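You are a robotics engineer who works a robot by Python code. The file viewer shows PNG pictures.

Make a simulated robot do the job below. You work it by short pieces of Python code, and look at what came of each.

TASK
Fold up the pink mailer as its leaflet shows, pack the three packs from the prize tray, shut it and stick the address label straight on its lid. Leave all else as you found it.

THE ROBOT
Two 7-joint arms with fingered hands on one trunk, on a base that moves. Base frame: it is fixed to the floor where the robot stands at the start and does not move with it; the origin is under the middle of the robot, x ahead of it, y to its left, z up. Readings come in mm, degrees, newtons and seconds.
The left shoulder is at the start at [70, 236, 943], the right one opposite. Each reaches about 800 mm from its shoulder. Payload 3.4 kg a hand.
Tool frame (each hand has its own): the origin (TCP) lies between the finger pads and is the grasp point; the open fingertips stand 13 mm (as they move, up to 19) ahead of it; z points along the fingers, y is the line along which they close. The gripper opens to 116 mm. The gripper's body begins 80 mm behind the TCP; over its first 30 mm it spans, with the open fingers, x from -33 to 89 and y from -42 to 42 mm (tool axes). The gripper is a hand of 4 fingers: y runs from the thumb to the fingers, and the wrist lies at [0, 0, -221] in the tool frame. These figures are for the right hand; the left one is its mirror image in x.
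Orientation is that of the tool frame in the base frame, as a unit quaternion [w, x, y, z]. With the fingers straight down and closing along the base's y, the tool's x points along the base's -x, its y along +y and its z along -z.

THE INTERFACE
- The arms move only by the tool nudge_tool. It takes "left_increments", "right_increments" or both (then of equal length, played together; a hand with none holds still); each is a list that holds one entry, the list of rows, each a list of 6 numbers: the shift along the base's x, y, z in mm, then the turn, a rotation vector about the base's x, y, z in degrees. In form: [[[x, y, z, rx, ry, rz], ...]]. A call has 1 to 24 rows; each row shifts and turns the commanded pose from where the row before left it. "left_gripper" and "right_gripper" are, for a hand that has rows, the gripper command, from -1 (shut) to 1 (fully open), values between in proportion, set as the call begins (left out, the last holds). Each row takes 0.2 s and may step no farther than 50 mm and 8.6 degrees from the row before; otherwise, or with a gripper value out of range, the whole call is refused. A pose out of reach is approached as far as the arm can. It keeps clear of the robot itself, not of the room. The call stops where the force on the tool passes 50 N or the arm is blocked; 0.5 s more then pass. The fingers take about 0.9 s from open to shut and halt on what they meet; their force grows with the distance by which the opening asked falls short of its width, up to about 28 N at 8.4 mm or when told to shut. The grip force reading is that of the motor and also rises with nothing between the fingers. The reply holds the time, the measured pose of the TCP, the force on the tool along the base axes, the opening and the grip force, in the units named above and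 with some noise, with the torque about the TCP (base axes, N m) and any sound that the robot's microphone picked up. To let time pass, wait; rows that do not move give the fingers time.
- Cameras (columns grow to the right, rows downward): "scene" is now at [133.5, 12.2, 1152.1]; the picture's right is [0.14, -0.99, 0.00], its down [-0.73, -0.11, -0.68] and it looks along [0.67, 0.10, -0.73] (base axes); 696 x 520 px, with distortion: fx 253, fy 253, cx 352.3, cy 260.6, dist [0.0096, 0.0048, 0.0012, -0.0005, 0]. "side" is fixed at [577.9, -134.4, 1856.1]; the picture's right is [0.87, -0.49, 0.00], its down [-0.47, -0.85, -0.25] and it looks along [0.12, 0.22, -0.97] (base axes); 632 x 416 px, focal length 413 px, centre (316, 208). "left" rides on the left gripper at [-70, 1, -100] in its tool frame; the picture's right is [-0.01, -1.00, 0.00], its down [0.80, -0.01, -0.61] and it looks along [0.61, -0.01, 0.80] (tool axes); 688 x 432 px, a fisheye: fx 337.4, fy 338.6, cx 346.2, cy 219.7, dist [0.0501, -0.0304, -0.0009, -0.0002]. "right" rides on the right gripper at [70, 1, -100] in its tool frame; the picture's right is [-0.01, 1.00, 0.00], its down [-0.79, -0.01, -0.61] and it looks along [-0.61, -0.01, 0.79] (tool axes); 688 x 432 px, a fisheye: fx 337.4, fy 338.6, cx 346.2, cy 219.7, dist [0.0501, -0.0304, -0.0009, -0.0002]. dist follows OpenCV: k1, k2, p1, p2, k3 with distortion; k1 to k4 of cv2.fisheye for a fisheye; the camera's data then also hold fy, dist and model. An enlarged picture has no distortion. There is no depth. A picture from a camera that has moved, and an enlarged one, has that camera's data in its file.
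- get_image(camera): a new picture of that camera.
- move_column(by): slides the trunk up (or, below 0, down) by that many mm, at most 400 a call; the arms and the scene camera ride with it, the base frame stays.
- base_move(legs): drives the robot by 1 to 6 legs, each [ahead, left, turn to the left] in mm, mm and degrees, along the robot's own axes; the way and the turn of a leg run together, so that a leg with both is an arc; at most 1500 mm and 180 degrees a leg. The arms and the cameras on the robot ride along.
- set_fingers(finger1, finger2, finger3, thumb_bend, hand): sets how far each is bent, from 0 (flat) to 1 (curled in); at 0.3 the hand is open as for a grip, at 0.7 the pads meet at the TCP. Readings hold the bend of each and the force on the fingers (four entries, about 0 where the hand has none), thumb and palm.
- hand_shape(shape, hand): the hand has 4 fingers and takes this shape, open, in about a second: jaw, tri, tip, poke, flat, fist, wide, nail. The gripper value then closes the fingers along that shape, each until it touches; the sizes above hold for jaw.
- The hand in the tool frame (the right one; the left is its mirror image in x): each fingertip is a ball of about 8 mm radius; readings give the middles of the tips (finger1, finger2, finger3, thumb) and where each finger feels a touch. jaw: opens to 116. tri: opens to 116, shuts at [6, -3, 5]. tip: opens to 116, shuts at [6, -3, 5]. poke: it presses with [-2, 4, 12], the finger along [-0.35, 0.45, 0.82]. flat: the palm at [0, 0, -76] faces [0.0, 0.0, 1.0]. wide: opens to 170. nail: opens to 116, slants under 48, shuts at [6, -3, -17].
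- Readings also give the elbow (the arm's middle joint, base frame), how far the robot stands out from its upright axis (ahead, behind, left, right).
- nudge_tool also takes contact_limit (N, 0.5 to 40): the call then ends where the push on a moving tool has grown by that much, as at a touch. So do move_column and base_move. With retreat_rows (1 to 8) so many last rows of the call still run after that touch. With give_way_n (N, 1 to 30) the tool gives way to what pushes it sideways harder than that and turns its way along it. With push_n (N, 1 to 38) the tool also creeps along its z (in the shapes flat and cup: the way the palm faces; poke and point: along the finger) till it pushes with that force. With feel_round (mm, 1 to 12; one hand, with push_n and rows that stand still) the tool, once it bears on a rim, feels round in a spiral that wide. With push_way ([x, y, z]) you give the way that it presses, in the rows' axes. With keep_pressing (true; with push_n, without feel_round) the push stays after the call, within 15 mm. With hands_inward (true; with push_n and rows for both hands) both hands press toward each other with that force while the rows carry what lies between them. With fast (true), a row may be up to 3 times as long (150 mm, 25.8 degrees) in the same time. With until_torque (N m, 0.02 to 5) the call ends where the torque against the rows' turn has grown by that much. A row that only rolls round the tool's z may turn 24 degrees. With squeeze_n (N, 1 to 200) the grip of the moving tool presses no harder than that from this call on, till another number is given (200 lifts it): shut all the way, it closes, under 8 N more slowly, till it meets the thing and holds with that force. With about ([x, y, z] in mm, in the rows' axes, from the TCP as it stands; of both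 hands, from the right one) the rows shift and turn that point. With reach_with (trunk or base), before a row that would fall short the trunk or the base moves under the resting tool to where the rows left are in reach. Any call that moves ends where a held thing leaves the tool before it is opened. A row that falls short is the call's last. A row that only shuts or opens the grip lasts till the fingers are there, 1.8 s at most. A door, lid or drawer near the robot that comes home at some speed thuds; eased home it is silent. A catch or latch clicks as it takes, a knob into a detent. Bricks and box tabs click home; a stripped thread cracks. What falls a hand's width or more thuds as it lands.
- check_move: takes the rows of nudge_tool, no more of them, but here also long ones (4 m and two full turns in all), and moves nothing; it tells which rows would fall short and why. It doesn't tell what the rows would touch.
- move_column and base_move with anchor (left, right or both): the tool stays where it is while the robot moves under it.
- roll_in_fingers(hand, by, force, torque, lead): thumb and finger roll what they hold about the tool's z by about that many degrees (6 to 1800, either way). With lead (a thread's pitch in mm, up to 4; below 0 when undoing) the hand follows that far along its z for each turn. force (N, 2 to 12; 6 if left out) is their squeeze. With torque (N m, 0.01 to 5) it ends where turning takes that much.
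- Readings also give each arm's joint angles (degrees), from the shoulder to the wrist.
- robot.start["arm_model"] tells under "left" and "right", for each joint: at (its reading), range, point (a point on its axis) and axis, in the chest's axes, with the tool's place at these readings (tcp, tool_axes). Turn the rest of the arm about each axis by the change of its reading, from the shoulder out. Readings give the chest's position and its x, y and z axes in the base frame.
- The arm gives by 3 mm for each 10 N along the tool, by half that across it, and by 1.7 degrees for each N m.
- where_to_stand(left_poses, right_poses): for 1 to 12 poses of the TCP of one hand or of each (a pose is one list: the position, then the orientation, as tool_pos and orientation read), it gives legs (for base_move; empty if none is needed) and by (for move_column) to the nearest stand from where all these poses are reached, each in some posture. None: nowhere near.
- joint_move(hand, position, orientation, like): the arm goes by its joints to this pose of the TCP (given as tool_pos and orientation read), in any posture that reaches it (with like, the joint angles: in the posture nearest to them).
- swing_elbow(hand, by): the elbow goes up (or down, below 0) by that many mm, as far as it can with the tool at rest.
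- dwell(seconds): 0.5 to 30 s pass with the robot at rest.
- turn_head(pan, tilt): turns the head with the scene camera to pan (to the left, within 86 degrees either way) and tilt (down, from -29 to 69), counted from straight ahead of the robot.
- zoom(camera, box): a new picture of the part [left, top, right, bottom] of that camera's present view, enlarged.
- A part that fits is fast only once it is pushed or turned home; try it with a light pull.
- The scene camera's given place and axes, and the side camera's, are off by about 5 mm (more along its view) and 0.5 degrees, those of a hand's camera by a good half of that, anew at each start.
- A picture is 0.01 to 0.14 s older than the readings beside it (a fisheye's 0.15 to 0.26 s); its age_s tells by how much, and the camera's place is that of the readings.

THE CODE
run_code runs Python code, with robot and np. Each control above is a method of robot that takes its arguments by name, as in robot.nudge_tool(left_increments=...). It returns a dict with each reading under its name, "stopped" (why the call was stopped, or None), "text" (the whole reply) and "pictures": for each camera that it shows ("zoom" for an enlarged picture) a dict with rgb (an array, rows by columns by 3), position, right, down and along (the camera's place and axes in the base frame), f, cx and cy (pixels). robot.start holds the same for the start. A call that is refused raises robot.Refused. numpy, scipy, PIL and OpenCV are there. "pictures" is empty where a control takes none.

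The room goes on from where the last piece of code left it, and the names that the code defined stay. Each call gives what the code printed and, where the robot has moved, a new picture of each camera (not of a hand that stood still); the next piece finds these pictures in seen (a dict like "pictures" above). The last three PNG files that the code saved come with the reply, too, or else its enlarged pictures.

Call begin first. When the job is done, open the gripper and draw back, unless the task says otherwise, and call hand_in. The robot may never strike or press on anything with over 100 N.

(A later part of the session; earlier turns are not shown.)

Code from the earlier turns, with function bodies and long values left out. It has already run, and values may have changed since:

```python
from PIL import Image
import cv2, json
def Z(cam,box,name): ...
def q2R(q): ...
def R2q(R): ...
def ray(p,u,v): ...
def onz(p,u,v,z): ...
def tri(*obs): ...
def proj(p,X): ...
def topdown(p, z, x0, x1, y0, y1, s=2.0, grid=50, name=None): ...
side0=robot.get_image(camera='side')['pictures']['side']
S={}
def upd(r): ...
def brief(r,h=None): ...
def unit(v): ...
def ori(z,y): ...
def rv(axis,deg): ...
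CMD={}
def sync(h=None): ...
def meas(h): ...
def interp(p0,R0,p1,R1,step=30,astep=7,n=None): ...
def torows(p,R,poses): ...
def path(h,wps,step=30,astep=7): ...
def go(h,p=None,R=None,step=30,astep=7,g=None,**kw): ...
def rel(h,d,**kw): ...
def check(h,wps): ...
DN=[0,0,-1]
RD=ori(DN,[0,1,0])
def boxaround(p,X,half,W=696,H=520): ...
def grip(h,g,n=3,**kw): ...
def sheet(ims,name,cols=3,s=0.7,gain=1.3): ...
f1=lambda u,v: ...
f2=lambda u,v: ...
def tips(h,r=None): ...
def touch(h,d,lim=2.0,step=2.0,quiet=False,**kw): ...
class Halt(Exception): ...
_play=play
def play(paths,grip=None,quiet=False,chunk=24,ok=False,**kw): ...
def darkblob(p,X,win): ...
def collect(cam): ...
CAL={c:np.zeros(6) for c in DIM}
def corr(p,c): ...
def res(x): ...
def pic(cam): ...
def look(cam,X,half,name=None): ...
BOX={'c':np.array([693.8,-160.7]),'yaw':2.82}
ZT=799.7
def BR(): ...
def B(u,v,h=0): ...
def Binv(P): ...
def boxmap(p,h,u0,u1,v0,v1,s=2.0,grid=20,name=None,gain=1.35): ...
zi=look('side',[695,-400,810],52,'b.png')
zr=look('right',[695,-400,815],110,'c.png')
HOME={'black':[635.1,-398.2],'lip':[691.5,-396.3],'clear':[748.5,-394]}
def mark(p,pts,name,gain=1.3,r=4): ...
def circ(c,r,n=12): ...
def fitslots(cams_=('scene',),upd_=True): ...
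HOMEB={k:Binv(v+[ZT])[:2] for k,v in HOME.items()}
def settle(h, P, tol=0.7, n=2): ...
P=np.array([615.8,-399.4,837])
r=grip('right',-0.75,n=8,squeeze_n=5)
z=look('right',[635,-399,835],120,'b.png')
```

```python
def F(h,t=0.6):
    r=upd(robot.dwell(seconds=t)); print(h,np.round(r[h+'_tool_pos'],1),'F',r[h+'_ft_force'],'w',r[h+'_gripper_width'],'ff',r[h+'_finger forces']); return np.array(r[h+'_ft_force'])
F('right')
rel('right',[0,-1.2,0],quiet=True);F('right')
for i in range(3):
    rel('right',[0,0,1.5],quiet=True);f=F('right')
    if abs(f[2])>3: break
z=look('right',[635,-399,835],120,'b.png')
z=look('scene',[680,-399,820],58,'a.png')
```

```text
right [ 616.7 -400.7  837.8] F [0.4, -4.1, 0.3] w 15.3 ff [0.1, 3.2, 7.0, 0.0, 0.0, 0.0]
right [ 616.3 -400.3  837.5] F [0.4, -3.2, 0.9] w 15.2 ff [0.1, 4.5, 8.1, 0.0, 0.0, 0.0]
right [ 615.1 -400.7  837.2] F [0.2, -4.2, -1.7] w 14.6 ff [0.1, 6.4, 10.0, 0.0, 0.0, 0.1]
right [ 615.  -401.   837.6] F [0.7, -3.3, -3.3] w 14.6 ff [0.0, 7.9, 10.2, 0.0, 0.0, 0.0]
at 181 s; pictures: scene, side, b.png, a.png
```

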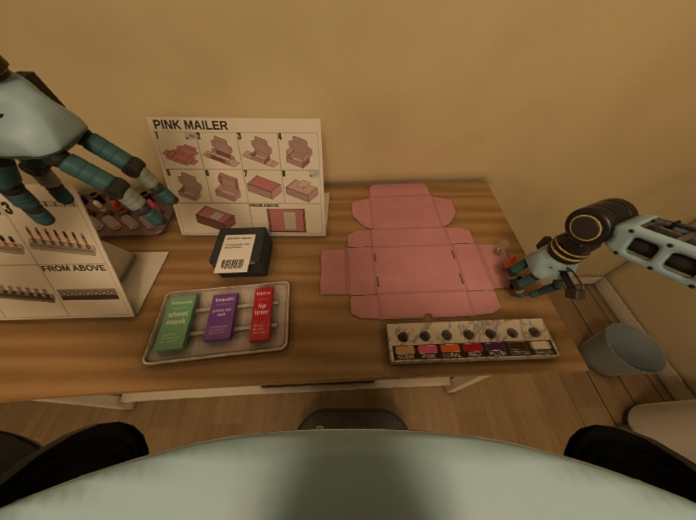

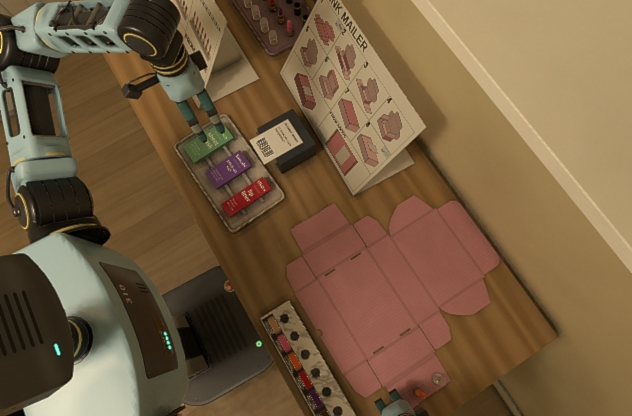

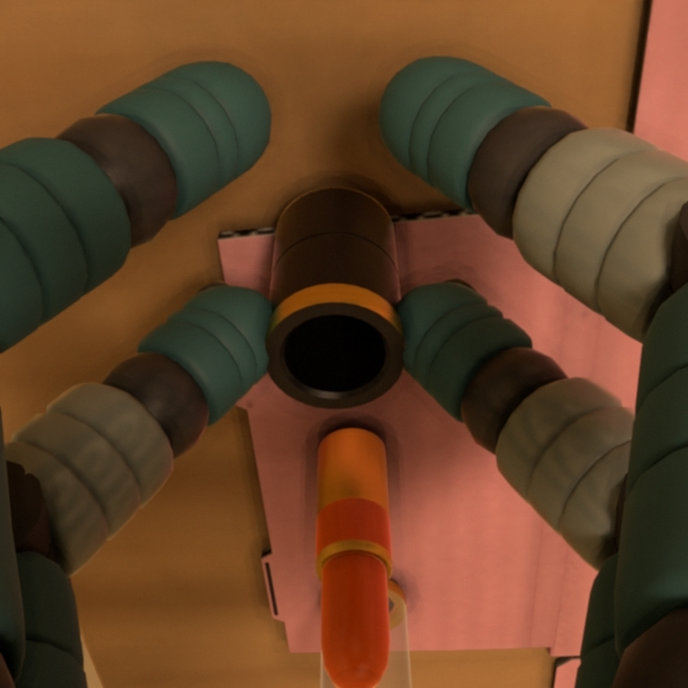

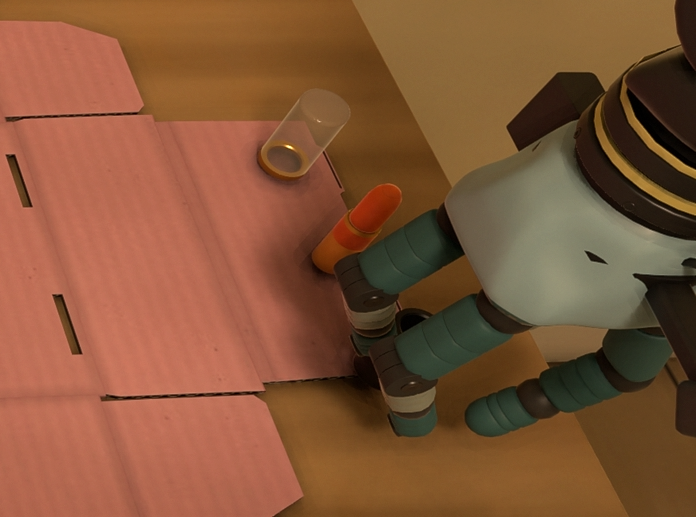

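```python
rel('right',[0,0,-2.5],quiet=True)
grip('right',-0.1,n=5,squeeze_n=200)
rel('right',[0,0,70],quiet=True)
# low view from the right side: camera looks toward +y, slightly down
Rv=ori([0,np.sin(np.radians(35)),-np.cos(np.radians(35))],[-1,0,0])
print(Rv.as_matrix()[:,0])
check('right',[([620,-520,930],RD),([660,-540,900],Rv),([660,-540,800],Rv)])
```

```text
R p=[ 615.3 -400.8  837. ] z=[0.0, 0.0, -1.0] y=[0.01, 1.0, 0.0] F=[0.0, 0.4, 0.0] w=52.4 g=0.1 ff=[0.1, 0.1, 0.1, 0.0, 0.0, 0.0]
[ 0.  -0.8 -0.6]
right right hand would fall short: row 2, 3 (row 2: joint 7 at its end (1 is at the shoulder); short by 18.0 mm and 31.0 degrees; no clear posture reaches the last pose from here; it does with the base 71.0 mm ahead and -71.0 to the left; it does with the tool turned by [-21.0, -17.0, -12.0] degrees about the base axes; with reach_with the robot looks for a place from which the rows are in reach)
right fingertips at the last pose, as now bent (base frame): [[624.0, -553.0, 785.0], [626.0, -523.0, 807.0], [694.0, -522.0, 806.0], [693.0, -554.0, 785.0]]
at 185 s; pictures: scene, right, side
```

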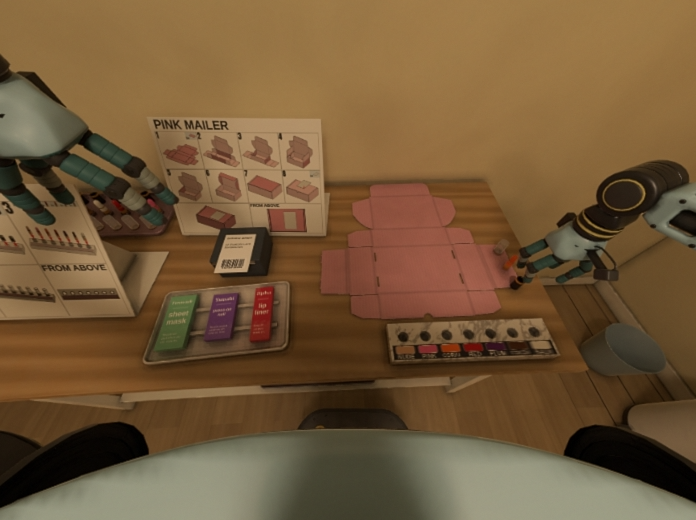

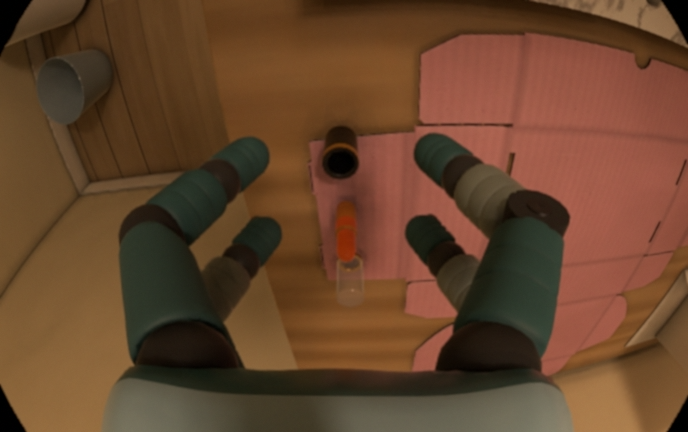

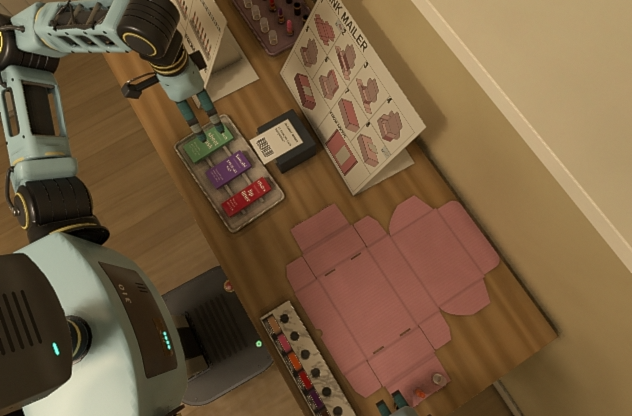

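```python
Rv=rv([0,-1,0],38)*RD
play({'right':path('right',[([600,-400,930],Rv),([585,-405,880],Rv)])},grip={'right':1})
z=look('right',[635,-400,803],58,'a.png')
z2_=look('right',[700,-400,815],90,'b.png')
mark(z,circ([635,-400.5,799.7],10.8,24),'c.png',r=2);
```

```text
R p=[ 584.7 -406.6  878.6] z=[0.62, 0.0, -0.79] y=[-0.0, 1.0, 0.0] F=[0.3, -0.9, 0.0] w=115.7 g=0.1 ff=[0.0, 0.1, 0.0, 0.0, 0.0, 0.0]
at 187 s; pictures: scene, right, side, a.png, b.png, c.png
```

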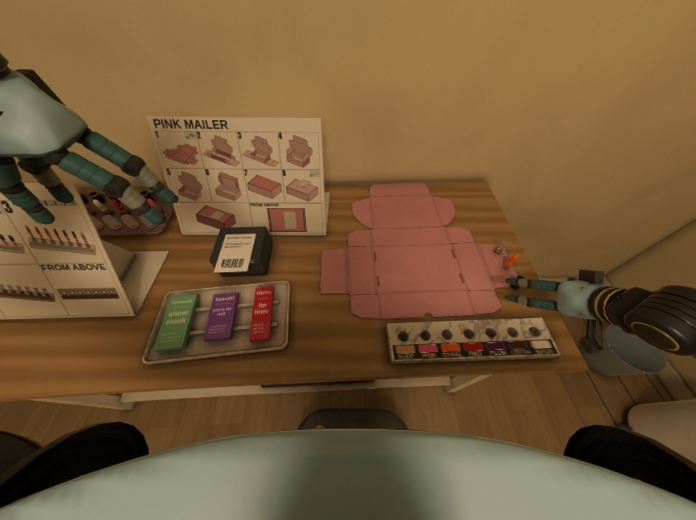

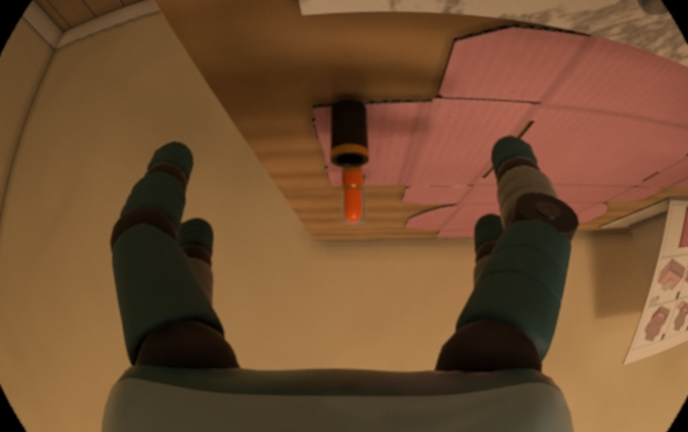

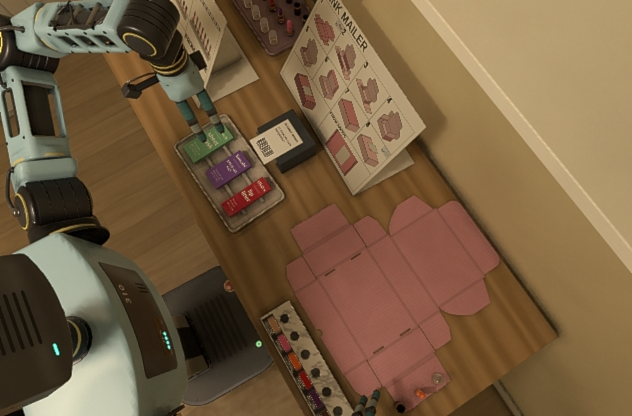

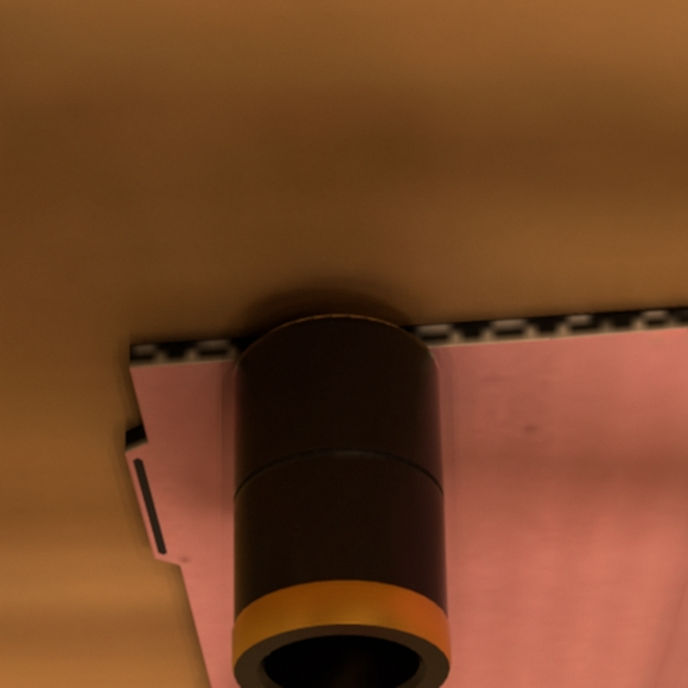

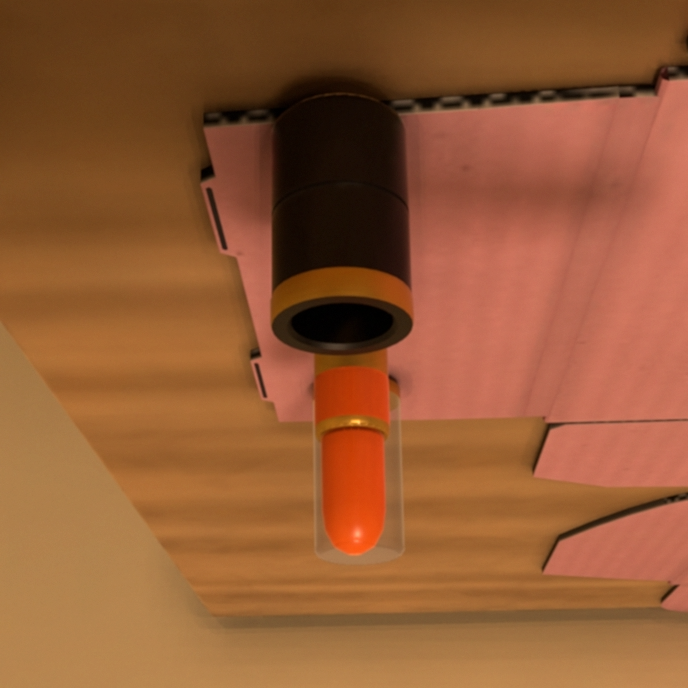

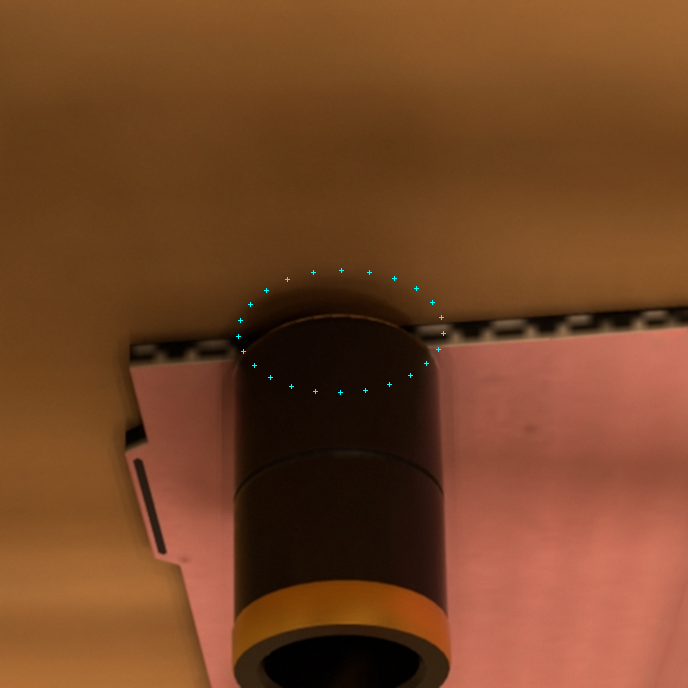

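```python
play({'right':path('right',[([600,-400,960],RD)])},quiet=True)
r=upd(robot.base_move(legs=[[40,-120,0]])); sync(); print(r['robot x, y, heading'])
go('right',[620,-450,1000],RD,quiet=True)
fitslots(('scene',))
zi0=look('side',[695,-400,810],52)
RB=BR()*RD
play({'right':path('right',[(B(0,-40,120),RB),B(0,-40,24)])},quiet=True)
touch('right',[0,0,-15],lim=2,step=1.5)
rel('right',[0,0,-2],quiet=True);F('right')
for i in range(3):
    go('right',CMD['right'][0]+BR().apply([0,4,0]),step=2,quiet=True);F('right')
zi1=look('side',[695,-400,810],52)
sheet([zi0['rgb'],zi1['rgb']],'a.png',cols=2,s=1)
```

```text
[237.6, -110.9, -0.6]
slots 4 c [ 693.  -164.3] yaw 2.81 err 1.1
R p=[ 693.9 -204.3  813.5] z=[0.0, 0.0, -1.0] y=[-0.05, 1.0, 0.0] F=[0.7, -0.3, 2.3] w=115.7 g=0.1 ff=[0.4, 0.4, 0.3, 0.0, 0.5, 0.1]
STOPPED stopped in row 9 (right hand): the force on the tool changed by as much as was asked; the commanded pose now lies on the row's line, as far along as the tool got
right_touch: [[19.3, 66.0, 11.5], [-18.7, 65.5, 11.9], [-18.4, -65.9, 10.9], [19.1, -66.7, 11.9]]
stopped in row 9 (right hand): the force on the tool changed by as much as was asked; the commanded pose now lies on the row's line, as far along as the tool got
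right [ 693.8 -204.3  813.1] F [-0.2, 0.3, 3.1] w 115.1 ff [0.2, 0.7, 1.6, 0.0, 0.6, 0.1]
right [ 693.8 -200.4  815. ] F [-0.1, -2.0, 3.4] w 114.7 ff [1.7, 0.8, 0.6, 0.0, 1.1, 0.1]
right [ 694.3 -196.8  814.1] F [-0.4, -1.7, 4.7] w 115.2 ff [1.4, 0.6, 1.2, 0.1, 1.1, 0.0]
right [ 694.2 -192.7  815. ] F [0.5, 0.0, 4.7] w 114.5 ff [0.3, 1.8, 1.3, 0.1, 0.6, 0.0]
at 204 s; pictures: scene, right, left, side, a.png
```

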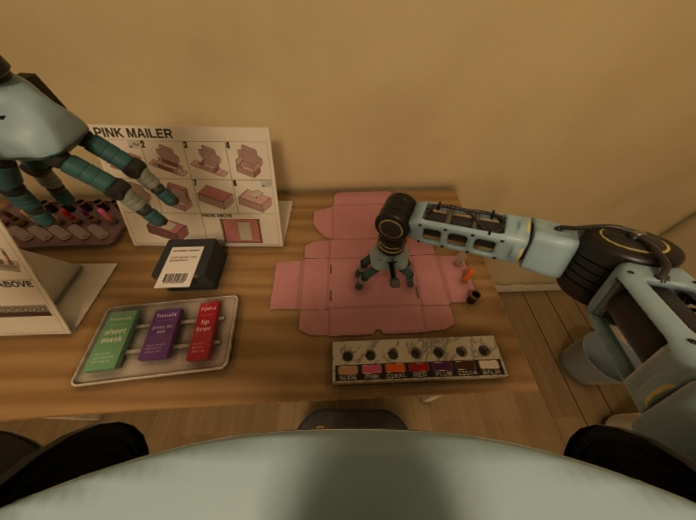

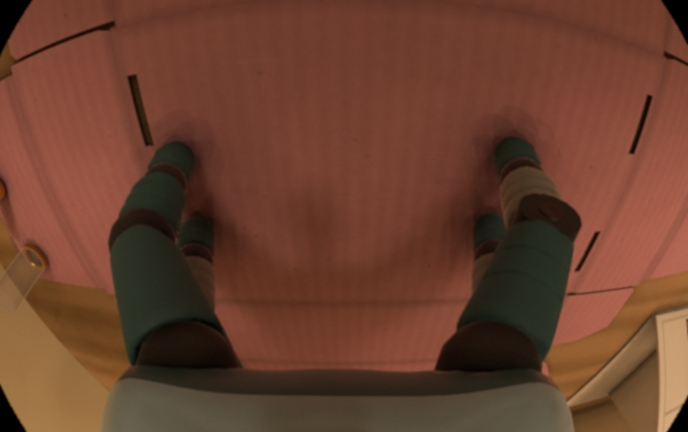

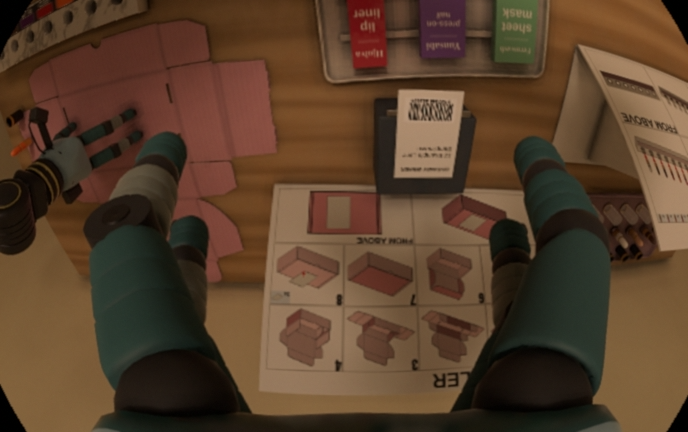

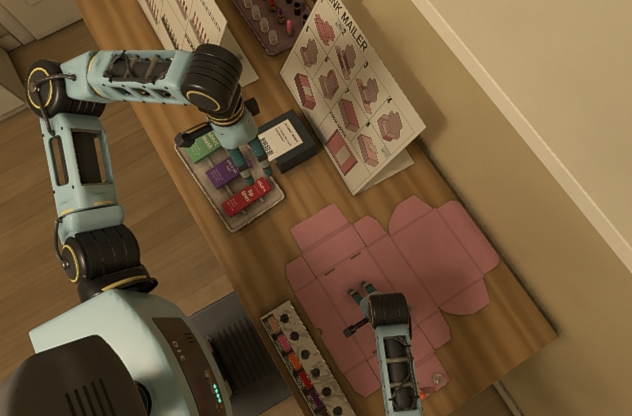

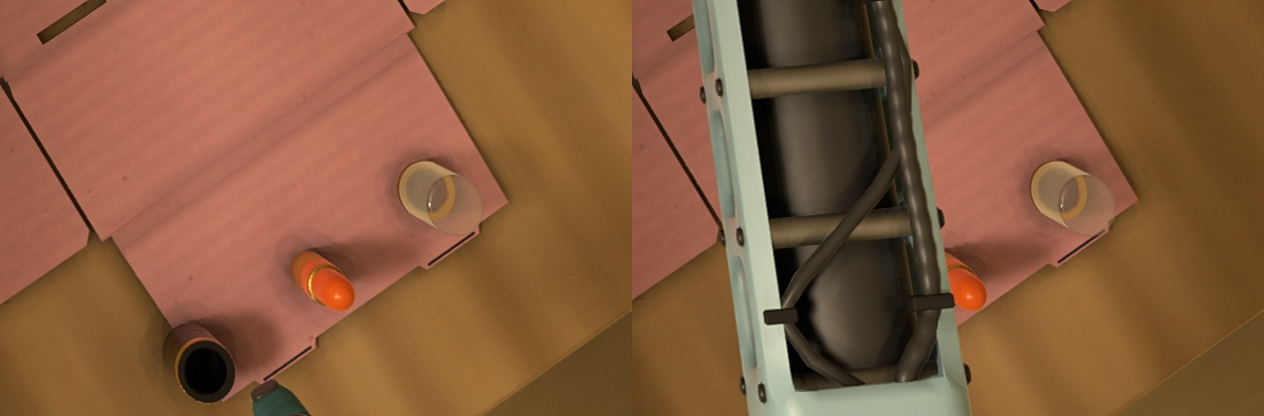

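```python
def flapedge():
    z=look('side',[770,-415,802],52); return z
rel('right',[0,0,-3],quiet=True);F('right')
rel('right',[0,0,-2],quiet=True);F('right')
z0=flapedge()
for i in range(5):
    r=go('right',CMD['right'][0]+BR().apply([0,2.5,0]),step=2.5,quiet=True);print(r['right_tool_pos'],r['right_ft_force'],r['right_torque'],r['right_fingertips'])
F('right')
z1_=flapedge()
sheet([z0['rgb'],z1_['rgb']],'a.png',cols=2,s=1)
```

```text
right [ 692.7 -191.7  814.3] F [0.1, -2.0, 8.9] w 116.0 ff [3.3, 2.1, 1.4, 0.1, 2.8, 0.0]
right [ 692.8 -191.8  813.8] F [0.3, -1.0, 13.4] w 115.5 ff [3.2, 2.7, 2.4, 0.1, 4.9, 0.0]
[694.8, -188.8, 814.9] [1.7, -4.2, 12.4] [0.14, 0.0, 0.04] [[18.6, 65.9, 5.0], [-19.3, 65.0, 5.5], [-18.1, -67.6, 4.1], [18.4, -66.6, 4.6]]
[693.0, -188.6, 814.0] [0.7, -6.1, 14.2] [0.08, 0.07, -0.02] [[18.6, 64.5, 4.6], [-18.6, 67.3, 4.8], [-18.4, -65.6, 4.6], [19.3, -66.1, 5.4]]
[694.6, -186.1, 813.9] [-0.3, -4.8, 13.7] [0.07, 0.13, 0.0] [[18.6, 64.5, 4.6], [-19.1, 66.6, 4.9], [-18.4, -65.6, 4.6], [19.3, -66.1, 5.4]]
[692.1, -182.4, 814.5] [0.8, -4.2, 14.6] [0.0, 0.14, 0.06] [[18.6, 64.5, 4.6], [-19.0, 66.2, 4.8], [-18.4, -65.6, 4.6], [18.1, -66.5, 5.3]]
[693.6, -179.6, 813.6] [1.0, -5.0, 11.4] [0.05, -0.04, -0.02] [[18.5, 66.4, 5.2], [-18.7, 65.1, 4.8], [-18.8, -64.6, 4.6], [17.8, -66.3, 3.6]]
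right [ 693.6 -179.7  813.5] F [0.4, -5.6, 12.5] w 114.9 ff [2.2, 4.4, 2.8, 0.1, 3.3, 0.1]
at 212 s; pictures: scene, right, side, a.png
```

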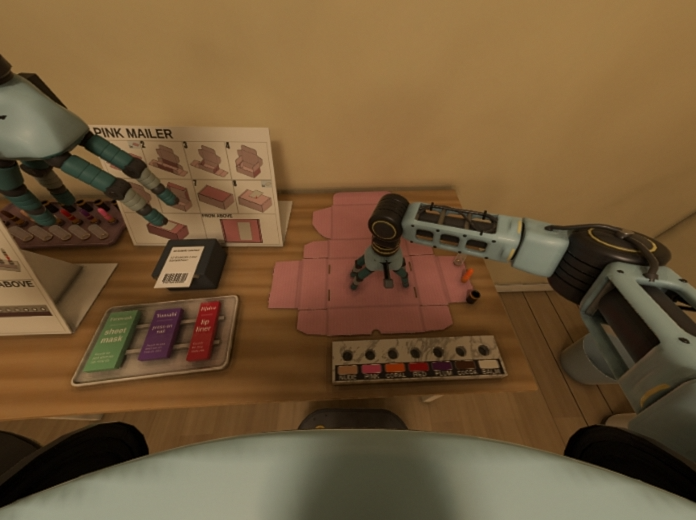

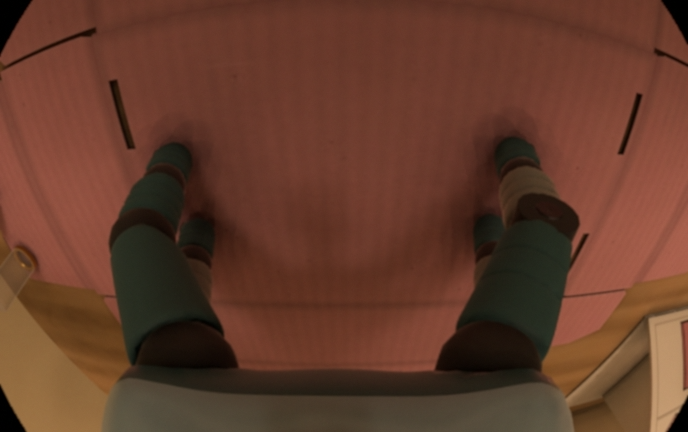

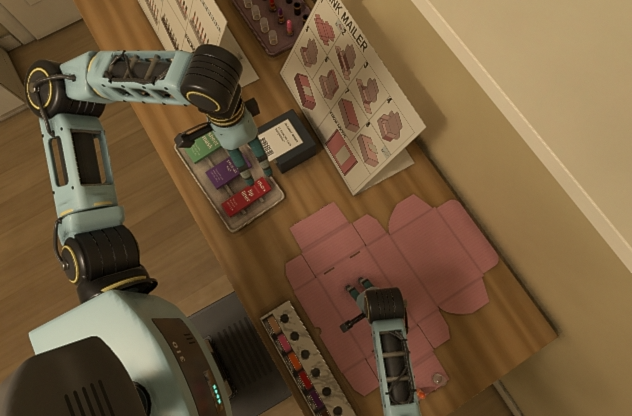

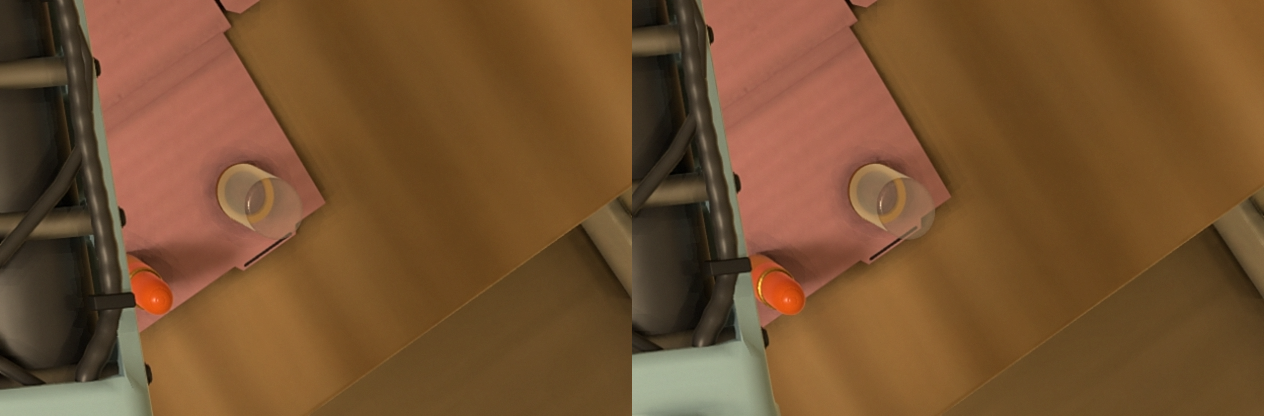

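```python
fitslots(('scene','right'))
rel('right',[0,0,-3],quiet=True);F('right')
r=go('right',CMD['right'][0]+BR().apply([0,15,0]),step=5,contact_limit=8);F('right')
fitslots(('scene','right'))
z1_=flapedge(); sheet([z0['rgb'],z1_['rgb']],'a.png',cols=2,s=1)
```

```text
slots 3 c [ 692.9 -159.1] yaw 2.15 err 0.5
right [ 692.6 -179.2  813.1] F [1.5, -4.7, 20.7] w 115.4 ff [4.8, 5.2, 3.5, 0.0, 7.0, 0.1]
R p=[ 691.3 -165.7  813.8] z=[0.01, 0.0, -1.0] y=[-0.05, 1.0, 0.0] F=[0.6, -6.4, 20.2] w=115.5 g=0.1 ff=[5.6, 5.9, 4.2, 0.1, 5.3, 0.1]
right_touch: [[18.8, 66.2, 10.5], [-18.8, 66.1, 11.7], [-18.9, -67.1, 9.7], [18.3, -65.9, 9.4]]
right [ 691.5 -165.8  813.8] F [0.1, -8.1, 20.4] w 115.4 ff [5.2, 6.2, 3.1, 0.0, 6.4, 0.1]
slots 4 c [ 693.  -147.8] yaw 2.44 err 1.0
at 215 s; pictures: scene, right, side, a.png
```

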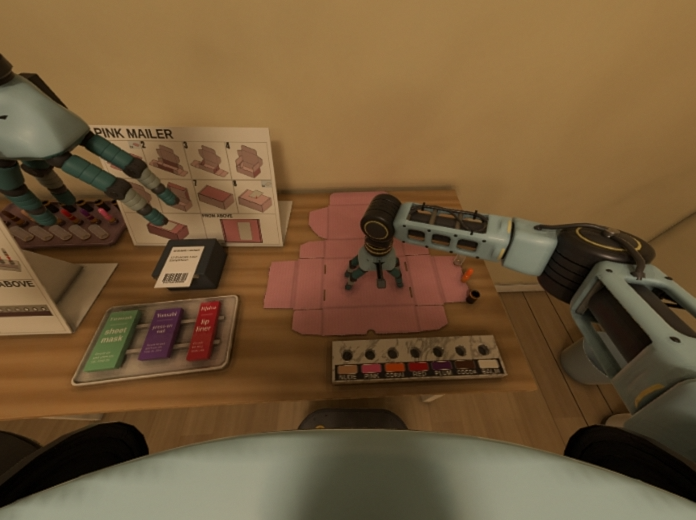

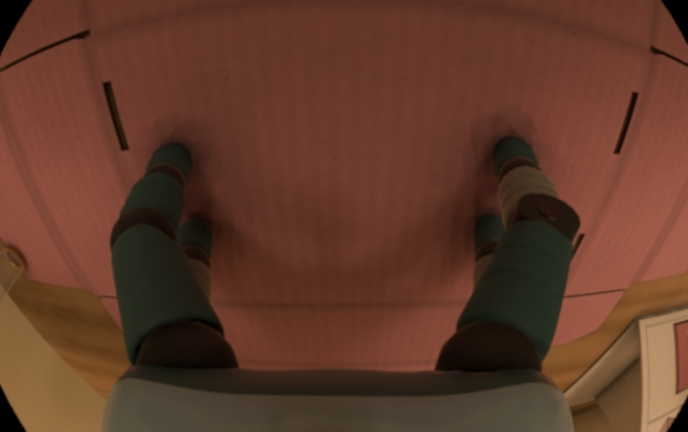

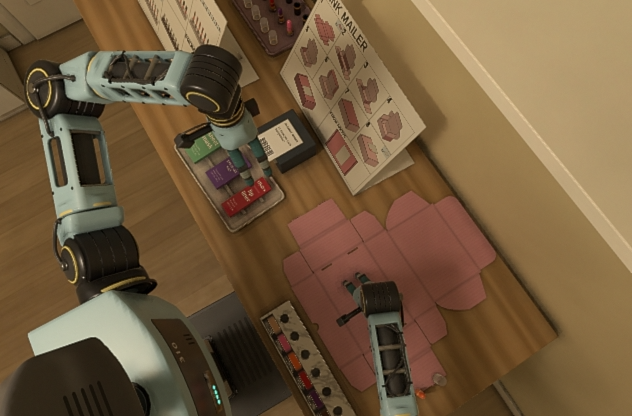

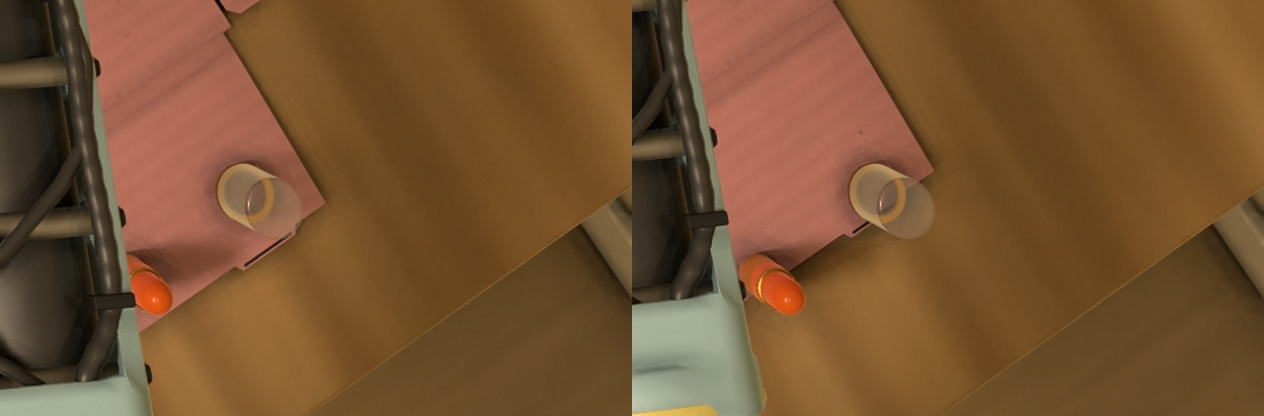

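```python
r=go('right',CMD['right'][0]+BR().apply([0,18,0]),step=5,contact_limit=8,quiet=True);F('right')
BOX['c']=BOX['c']+[0,16]; fitslots(('scene','right'))
r=go('right',CMD['right'][0]+BR().apply([0,18,0]),step=5,contact_limit=8,quiet=True);F('right')
BOX['c']=BOX['c']+[0,16]; fitslots(('scene','right'))
rel('right',[0,-1,12],step=4,quiet=True)
rel('right',[0,0,120],quiet=True)
go('right',[600,-450,1020],RD,quiet=True)
fitslots(('scene',))
zS3=look('side',B(80,0,0),190); boxmap(zS3,2.8,-190,370,-330,330,s=1.8,name='a.png');
```

```text
R p=[ 693.9 -160.5  815.6] z=[0.0, -0.01, -1.0] y=[-0.05, 1.0, -0.01] F=[-1.0, -2.0, 5.8] w=116.0 g=0.1 ff=[0.8, 0.1, 2.0, 0.0, 2.3, 0.0]
STOPPED stopped in row 3 (right hand): the force on the tool changed by as much as was asked; the commanded pose now lies on the row's line, as far along as the tool got
right_touch: [[19.3, 67.0, 10.2], -, [-19.5, -63.5, 11.0], [19.1, -63.7, 11.6]]
stopped in row 3 (right hand): the force on the tool changed by as much as was asked; the commanded pose now lies on the row's line, as far along as the tool got
right [ 693.8 -160.5  815.9] F [-1.7, -0.2, 4.4] w 116.0 ff [1.1, 0.5, 1.8, 0.1, 1.8, 0.1]
slots 2 c [ 693.2 -145.3] yaw 2.14 err 0.6
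right [ 692.5 -144.7  814.5] F [0.3, -2.1, 5.7] w 114.6 ff [1.2, 1.9, 0.8, 0.1, 1.8, 0.0]
slots 3 c [ 691.9 -140. ] yaw 1.53 err 1.0
slots 4 c [ 692.9 -140. ] yaw 2.0 err 0.8
at 225 s; pictures: scene, right, side, a.png
```

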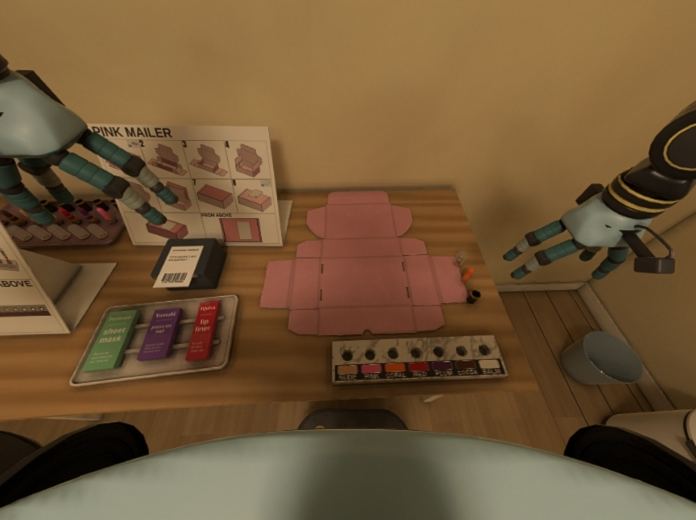

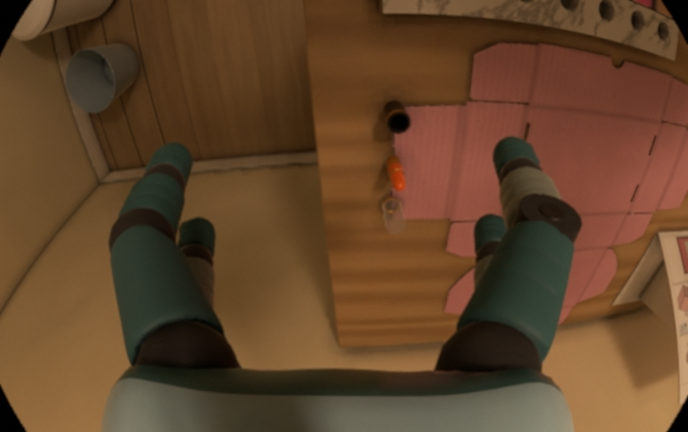

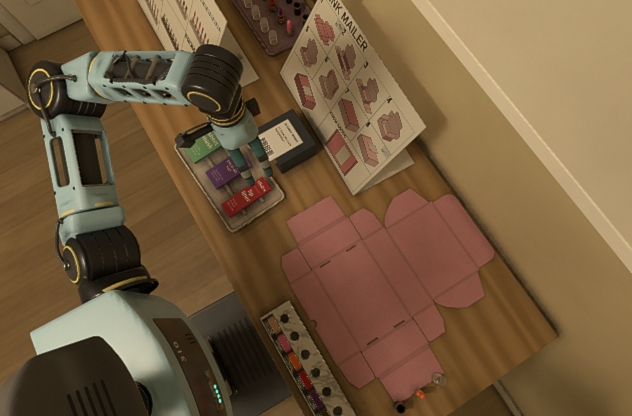

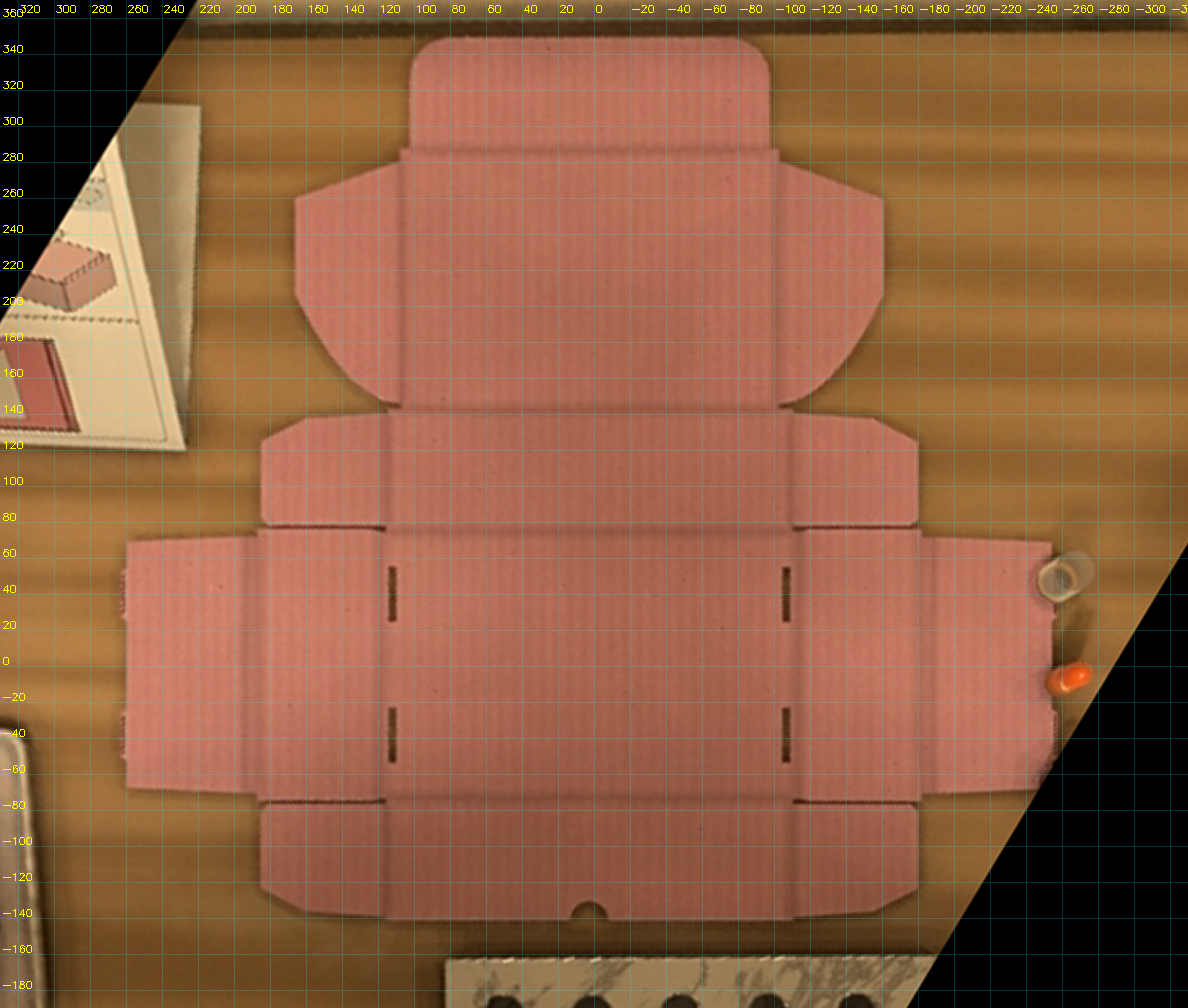

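```python
def pressdown(h,N,maxd=25):
    r=touch(h,[0,0,-maxd],lim=2,step=1.5,quiet=True)
    for i in range(4):
        f=upd(robot.dwell(seconds=0.5))[h+'_ft_force'][2]
        if abs(f-N)<2: break
        rel(h,[0,0,-(N-f)*0.40],quiet=True,step=2)
    F(h)
_pl=_play
def _play(paths,grip=None,quiet=False,chunk=24,**kw):
    import io,contextlib
    if quiet and 'contact_limit' in kw:
        with contextlib.redirect_stdout(io.StringIO()): r=_pl(paths,grip,quiet,chunk,**kw)
        if r['bad']: print('  [stop]',{h:(r[h+'_tool_pos'],r[h+'_ft_force']) for h in paths},str(r['stopped'])[:90])
        return r
    return _pl(paths,grip,quiet,chunk,**kw)
RB=BR()*RD
play({'right':path('right',[(B(35,-20,120),RB),B(35,-20,22)])},quiet=True)
pressdown('right',20)
r=go('right',CMD['right'][0]+BR().apply([0,36,0]),step=4,quiet=True);F('right')
rel('right',[0,-1,12],step=4,quiet=True)
rel('right',[0,0,120],quiet=True)
go('right',[600,-450,1020],RD,quiet=True)
BOX['c']=BOX['c']+[0,30];fitslots(('scene',))
zS3=look('side',B(60,0,0),190); boxmap(zS3,2.8,-190,370,-330,330,s=1.5,name='a.png');
```

```text
[stop] {'right': ([727.0, -158.9, 815.6], [-0.8, 0.2, 0.6])} stopped in row 5 (right hand): the force on the tool changed by as much as was asked; the 
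right [ 728.9 -159.2  813.2] F [0.6, -1.8, 20.2] w 115.4 ff [7.4, 2.5, 5.1, 0.0, 5.8, 0.0]
right [ 727.3 -125.1  814.1] F [0.9, -7.0, 20.5] w 115.9 ff [6.7, 2.8, 4.5, 0.1, 6.2, 0.1]
slots 4 c [ 691.9 -111.7] yaw 1.44 err 1.4
at 245 s; pictures: scene, side, a.png
```

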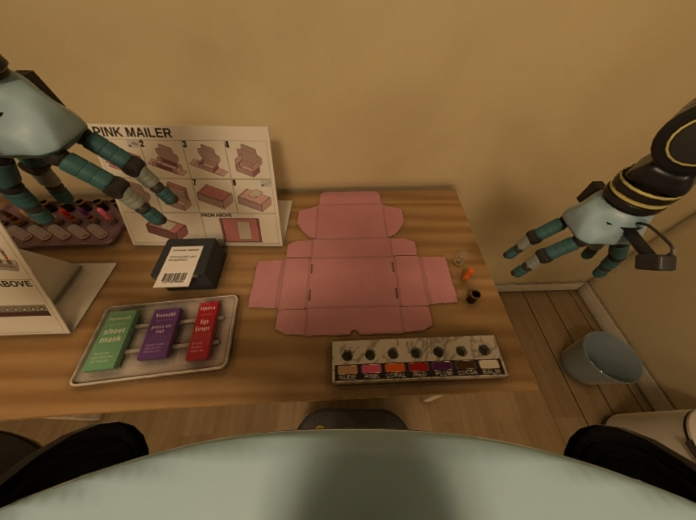

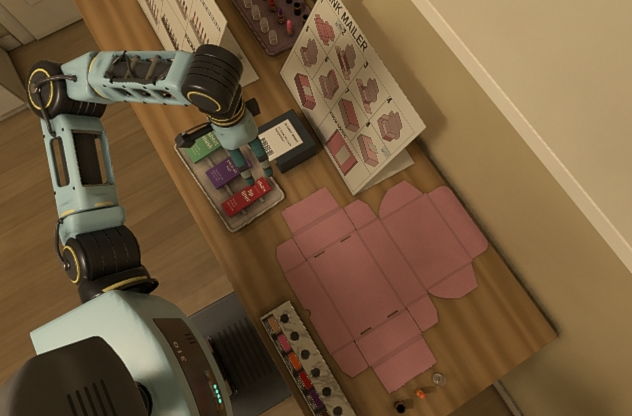

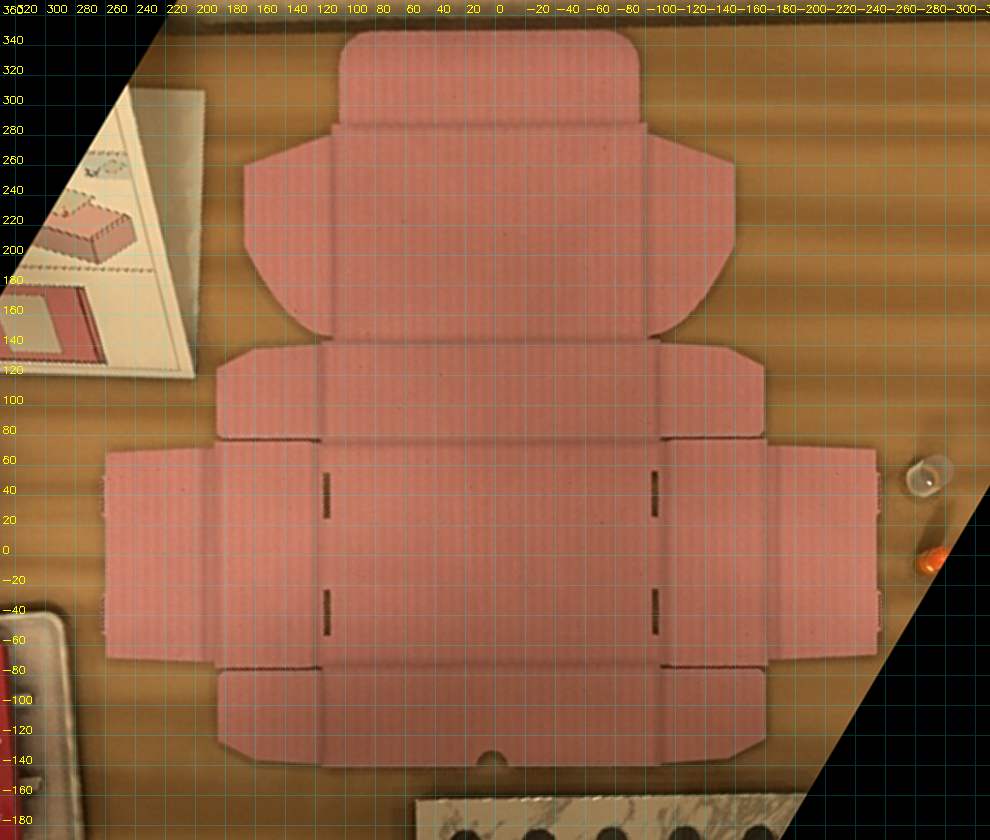

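```python
r=upd(robot.hand_shape(shape='nail',hand='left'))
grip('left',-0.3,quiet=True)
print(S['left_fingertips'],S['left_gripper_width'])
LN=ori(DN,[-1,0,0])
play({'left':path('left',[([520,60,1000],LN),[510,60,850]])},quiet=True)
def tch(r,h): return [l for l in r['text'].split('\n') if l.startswith(h+'_touch')]
def tipat(h,idx,P,R):
    # TCP position that puts the mean of tips idx at P under orientation R
    return np.array(P,float)-R.apply(np.mean(np.array(S[h+'_fingertips'])[idx],0))
for tl in [0,15,30,42]:
    R=rv([0,-1,0],tl)*LN
    go('left',tipat('left',[0,1],[490,60,822],R),R,quiet=True)
    pressdown('left',4); print(tl,tips('left')[:,2],S['left_fingertips'],tch(S,'left'))
    rel('left',[0,0,20],quiet=True)
```

```text
[[-18.8, 26.0, -15.8], [19.0, 25.6, -16.4], [18.8, -25.3, -16.1], [-19.3, -25.8, -15.4]] 39.5
L p=[ 529.9   76.3 1017.5] z=[-0.01, 0.0, -1.0] y=[-0.98, -0.18, 0.01] F=[-0.1, -0.2, 0.2] w=40.3 g=0.1 ff=[0.1, 0.0, 0.1, 0.0, 0.0, 0.0]
left hand out of reach, approached as far as the arm can: row 12 (row 12: joint 4 at its end (1 is at the shoulder); short by 8.0 mm and 3.0 degrees)
Traceback (most recent call last):
  File "code33", line 6, in <module>
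    play({'left':path('left',[([520,60,1000],LN),[510,60,850]])},quiet=True)
    ~~~~^^^^^^^^^^^^^^^^^^^^^^^^^^^^^^^^^^^^^^^^^^^^^^^^^^^^^^^^^^^^^^^^^^^^
  File "code18", line 6, in play
    if 'out of reach' in r['text'] and not ok: raise Halt('out of reach')
                                               ^^^^^^^^^^^^^^^^^^^^^^^^^^
Halt: out of reach
at 250 s; pictures: scene, left, side
```

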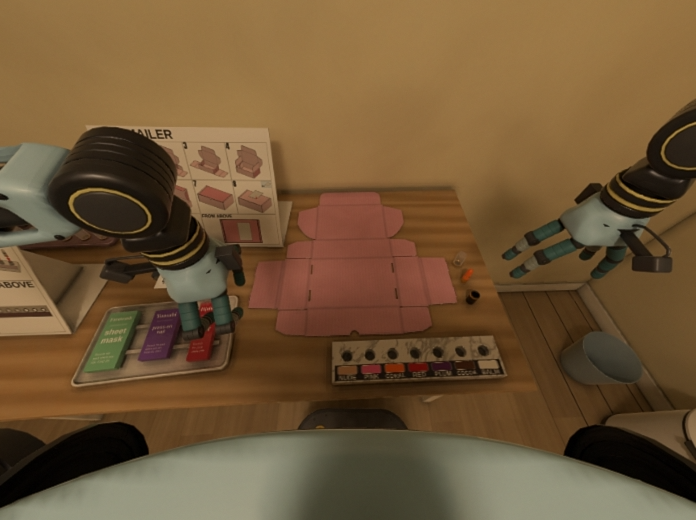

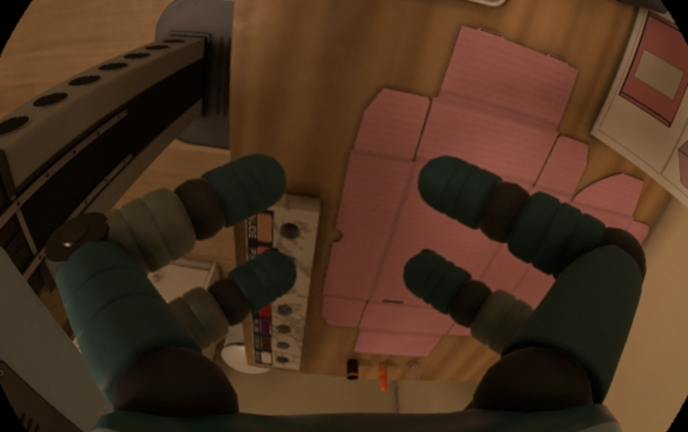

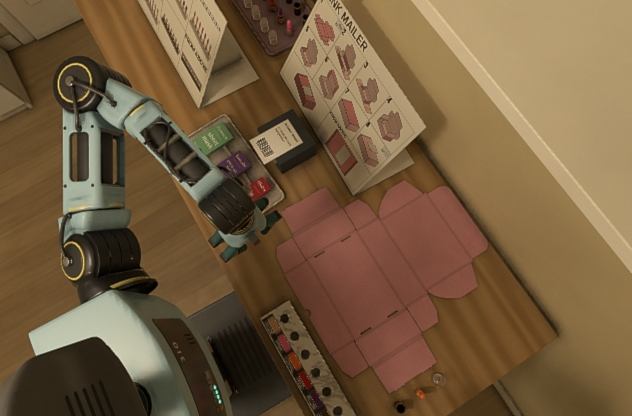

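```python
r=upd(robot.move_column(by=80)); sync()
play({'left':path('left',[([560,60,960],LN),[520,60,850]])},quiet=True)
def tch(r,h): return [l for l in r['text'].split('\n') if l.startswith(h+'_touch')]
def tipat(h,idx,P,R):
    return np.array(P,float)-R.apply(np.mean(np.array(S[h+'_fingertips'])[idx],0))
for tl in [0,15,30,42]:
    R=rv([0,-1,0],tl)*LN
    go('left',tipat('left',[0,1],[490 if tl==0 else 510,60,822],R),R,quiet=True)
    pressdown('left',4); print(tl,tips('left')[:,2],S['left_fingertips'],tch(S,'left'))
    rel('left',[0,0,20],quiet=True)
```

```text
[stop] {'left': ([515.5, 59.5, 793.6], [-0.3, -0.4, 1.1])} stopped in row 10 (left hand): the force on the tool changed by as much as was asked; the 
left [515.3  59.4 793.6] F [0.5, -0.5, 3.9] w 39.9 ff [0.0, 1.4, 0.0, 0.0, 2.7, 0.1]
0 [809.4 809.9 809.7 809.1] [[-18.8, 26.0, -15.8], [19.0, 25.6, -16.4], [18.8, -25.3, -16.1], [-19.3, -25.8, -15.4]] ['left_touch: [-, [18.7, 25.2, -6.4], -, [-17.6, -25.8, -6.5]]']
  [stop] {'left': ([538.8, 61.5, 799.9], [0.9, 1.4, 1.3])} stopped in row 11 (left hand): the force on the tool changed by as much as was asked; the 
left [538.8  61.4 800.1] F [-0.3, 0.6, 3.0] w 39.3 ff [1.2, 1.1, 0.1, 0.0, 0.0, 0.1]
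15 [808.6 809.3 822.2 821.7] [[-18.8, 26.0, -15.8], [19.0, 25.6, -16.4], [18.8, -25.3, -16.1], [-19.3, -25.8, -15.4]] ['left_touch: [[-18.1, 25.1, -6.6], [19.2, 25.3, -5.9], -, -]']
  [stop] {'left': ([540.8, 57.6, 807.8], [-0.7, 0.1, 1.4])} stopped in row 13 (left hand): the force on the tool changed by as much as was asked; the 
left [540.8  57.8 808. ] F [0.1, -2.5, 4.0] w 39.9 ff [1.9, 1.9, 0.1, 0.0, 0.0, 0.0]
30 [807.8 809.4 834.6 834.3] [[-19.3, 25.7, -14.6], [19.0, 25.6, -16.4], [18.8, -25.3, -16.1], [-19.3, -25.8, -15.4]] ['left_touch: [[-18.6, 30.4, -9.3], [19.2, 29.7, -9.0], -, -]']
  [stop] {'left': ([540.4, 61.4, 814.5], [-0.7, -0.4, 0.3])} stopped in row 12 (left hand): the force on the tool changed by as much as was asked; the 
left [541.4  61.9 813.5] F [-1.2, -0.6, 2.8] w 39.6 ff [2.4, 1.2, 0.0, 0.0, 0.0, 0.1]
42 [807.4 807.8 842.4 842.2] [[-18.9, 26.4, -15.5], [19.3, 26.4, -16.0], [18.8, -25.3, -16.1], [-19.3, -25.8, -15.4]] ['left_touch: [[-19.0, 45.2, -22.1], [19.4, 46.3, -22.4], -, -]']
at 281 s; pictures: scene, right, left, side
```

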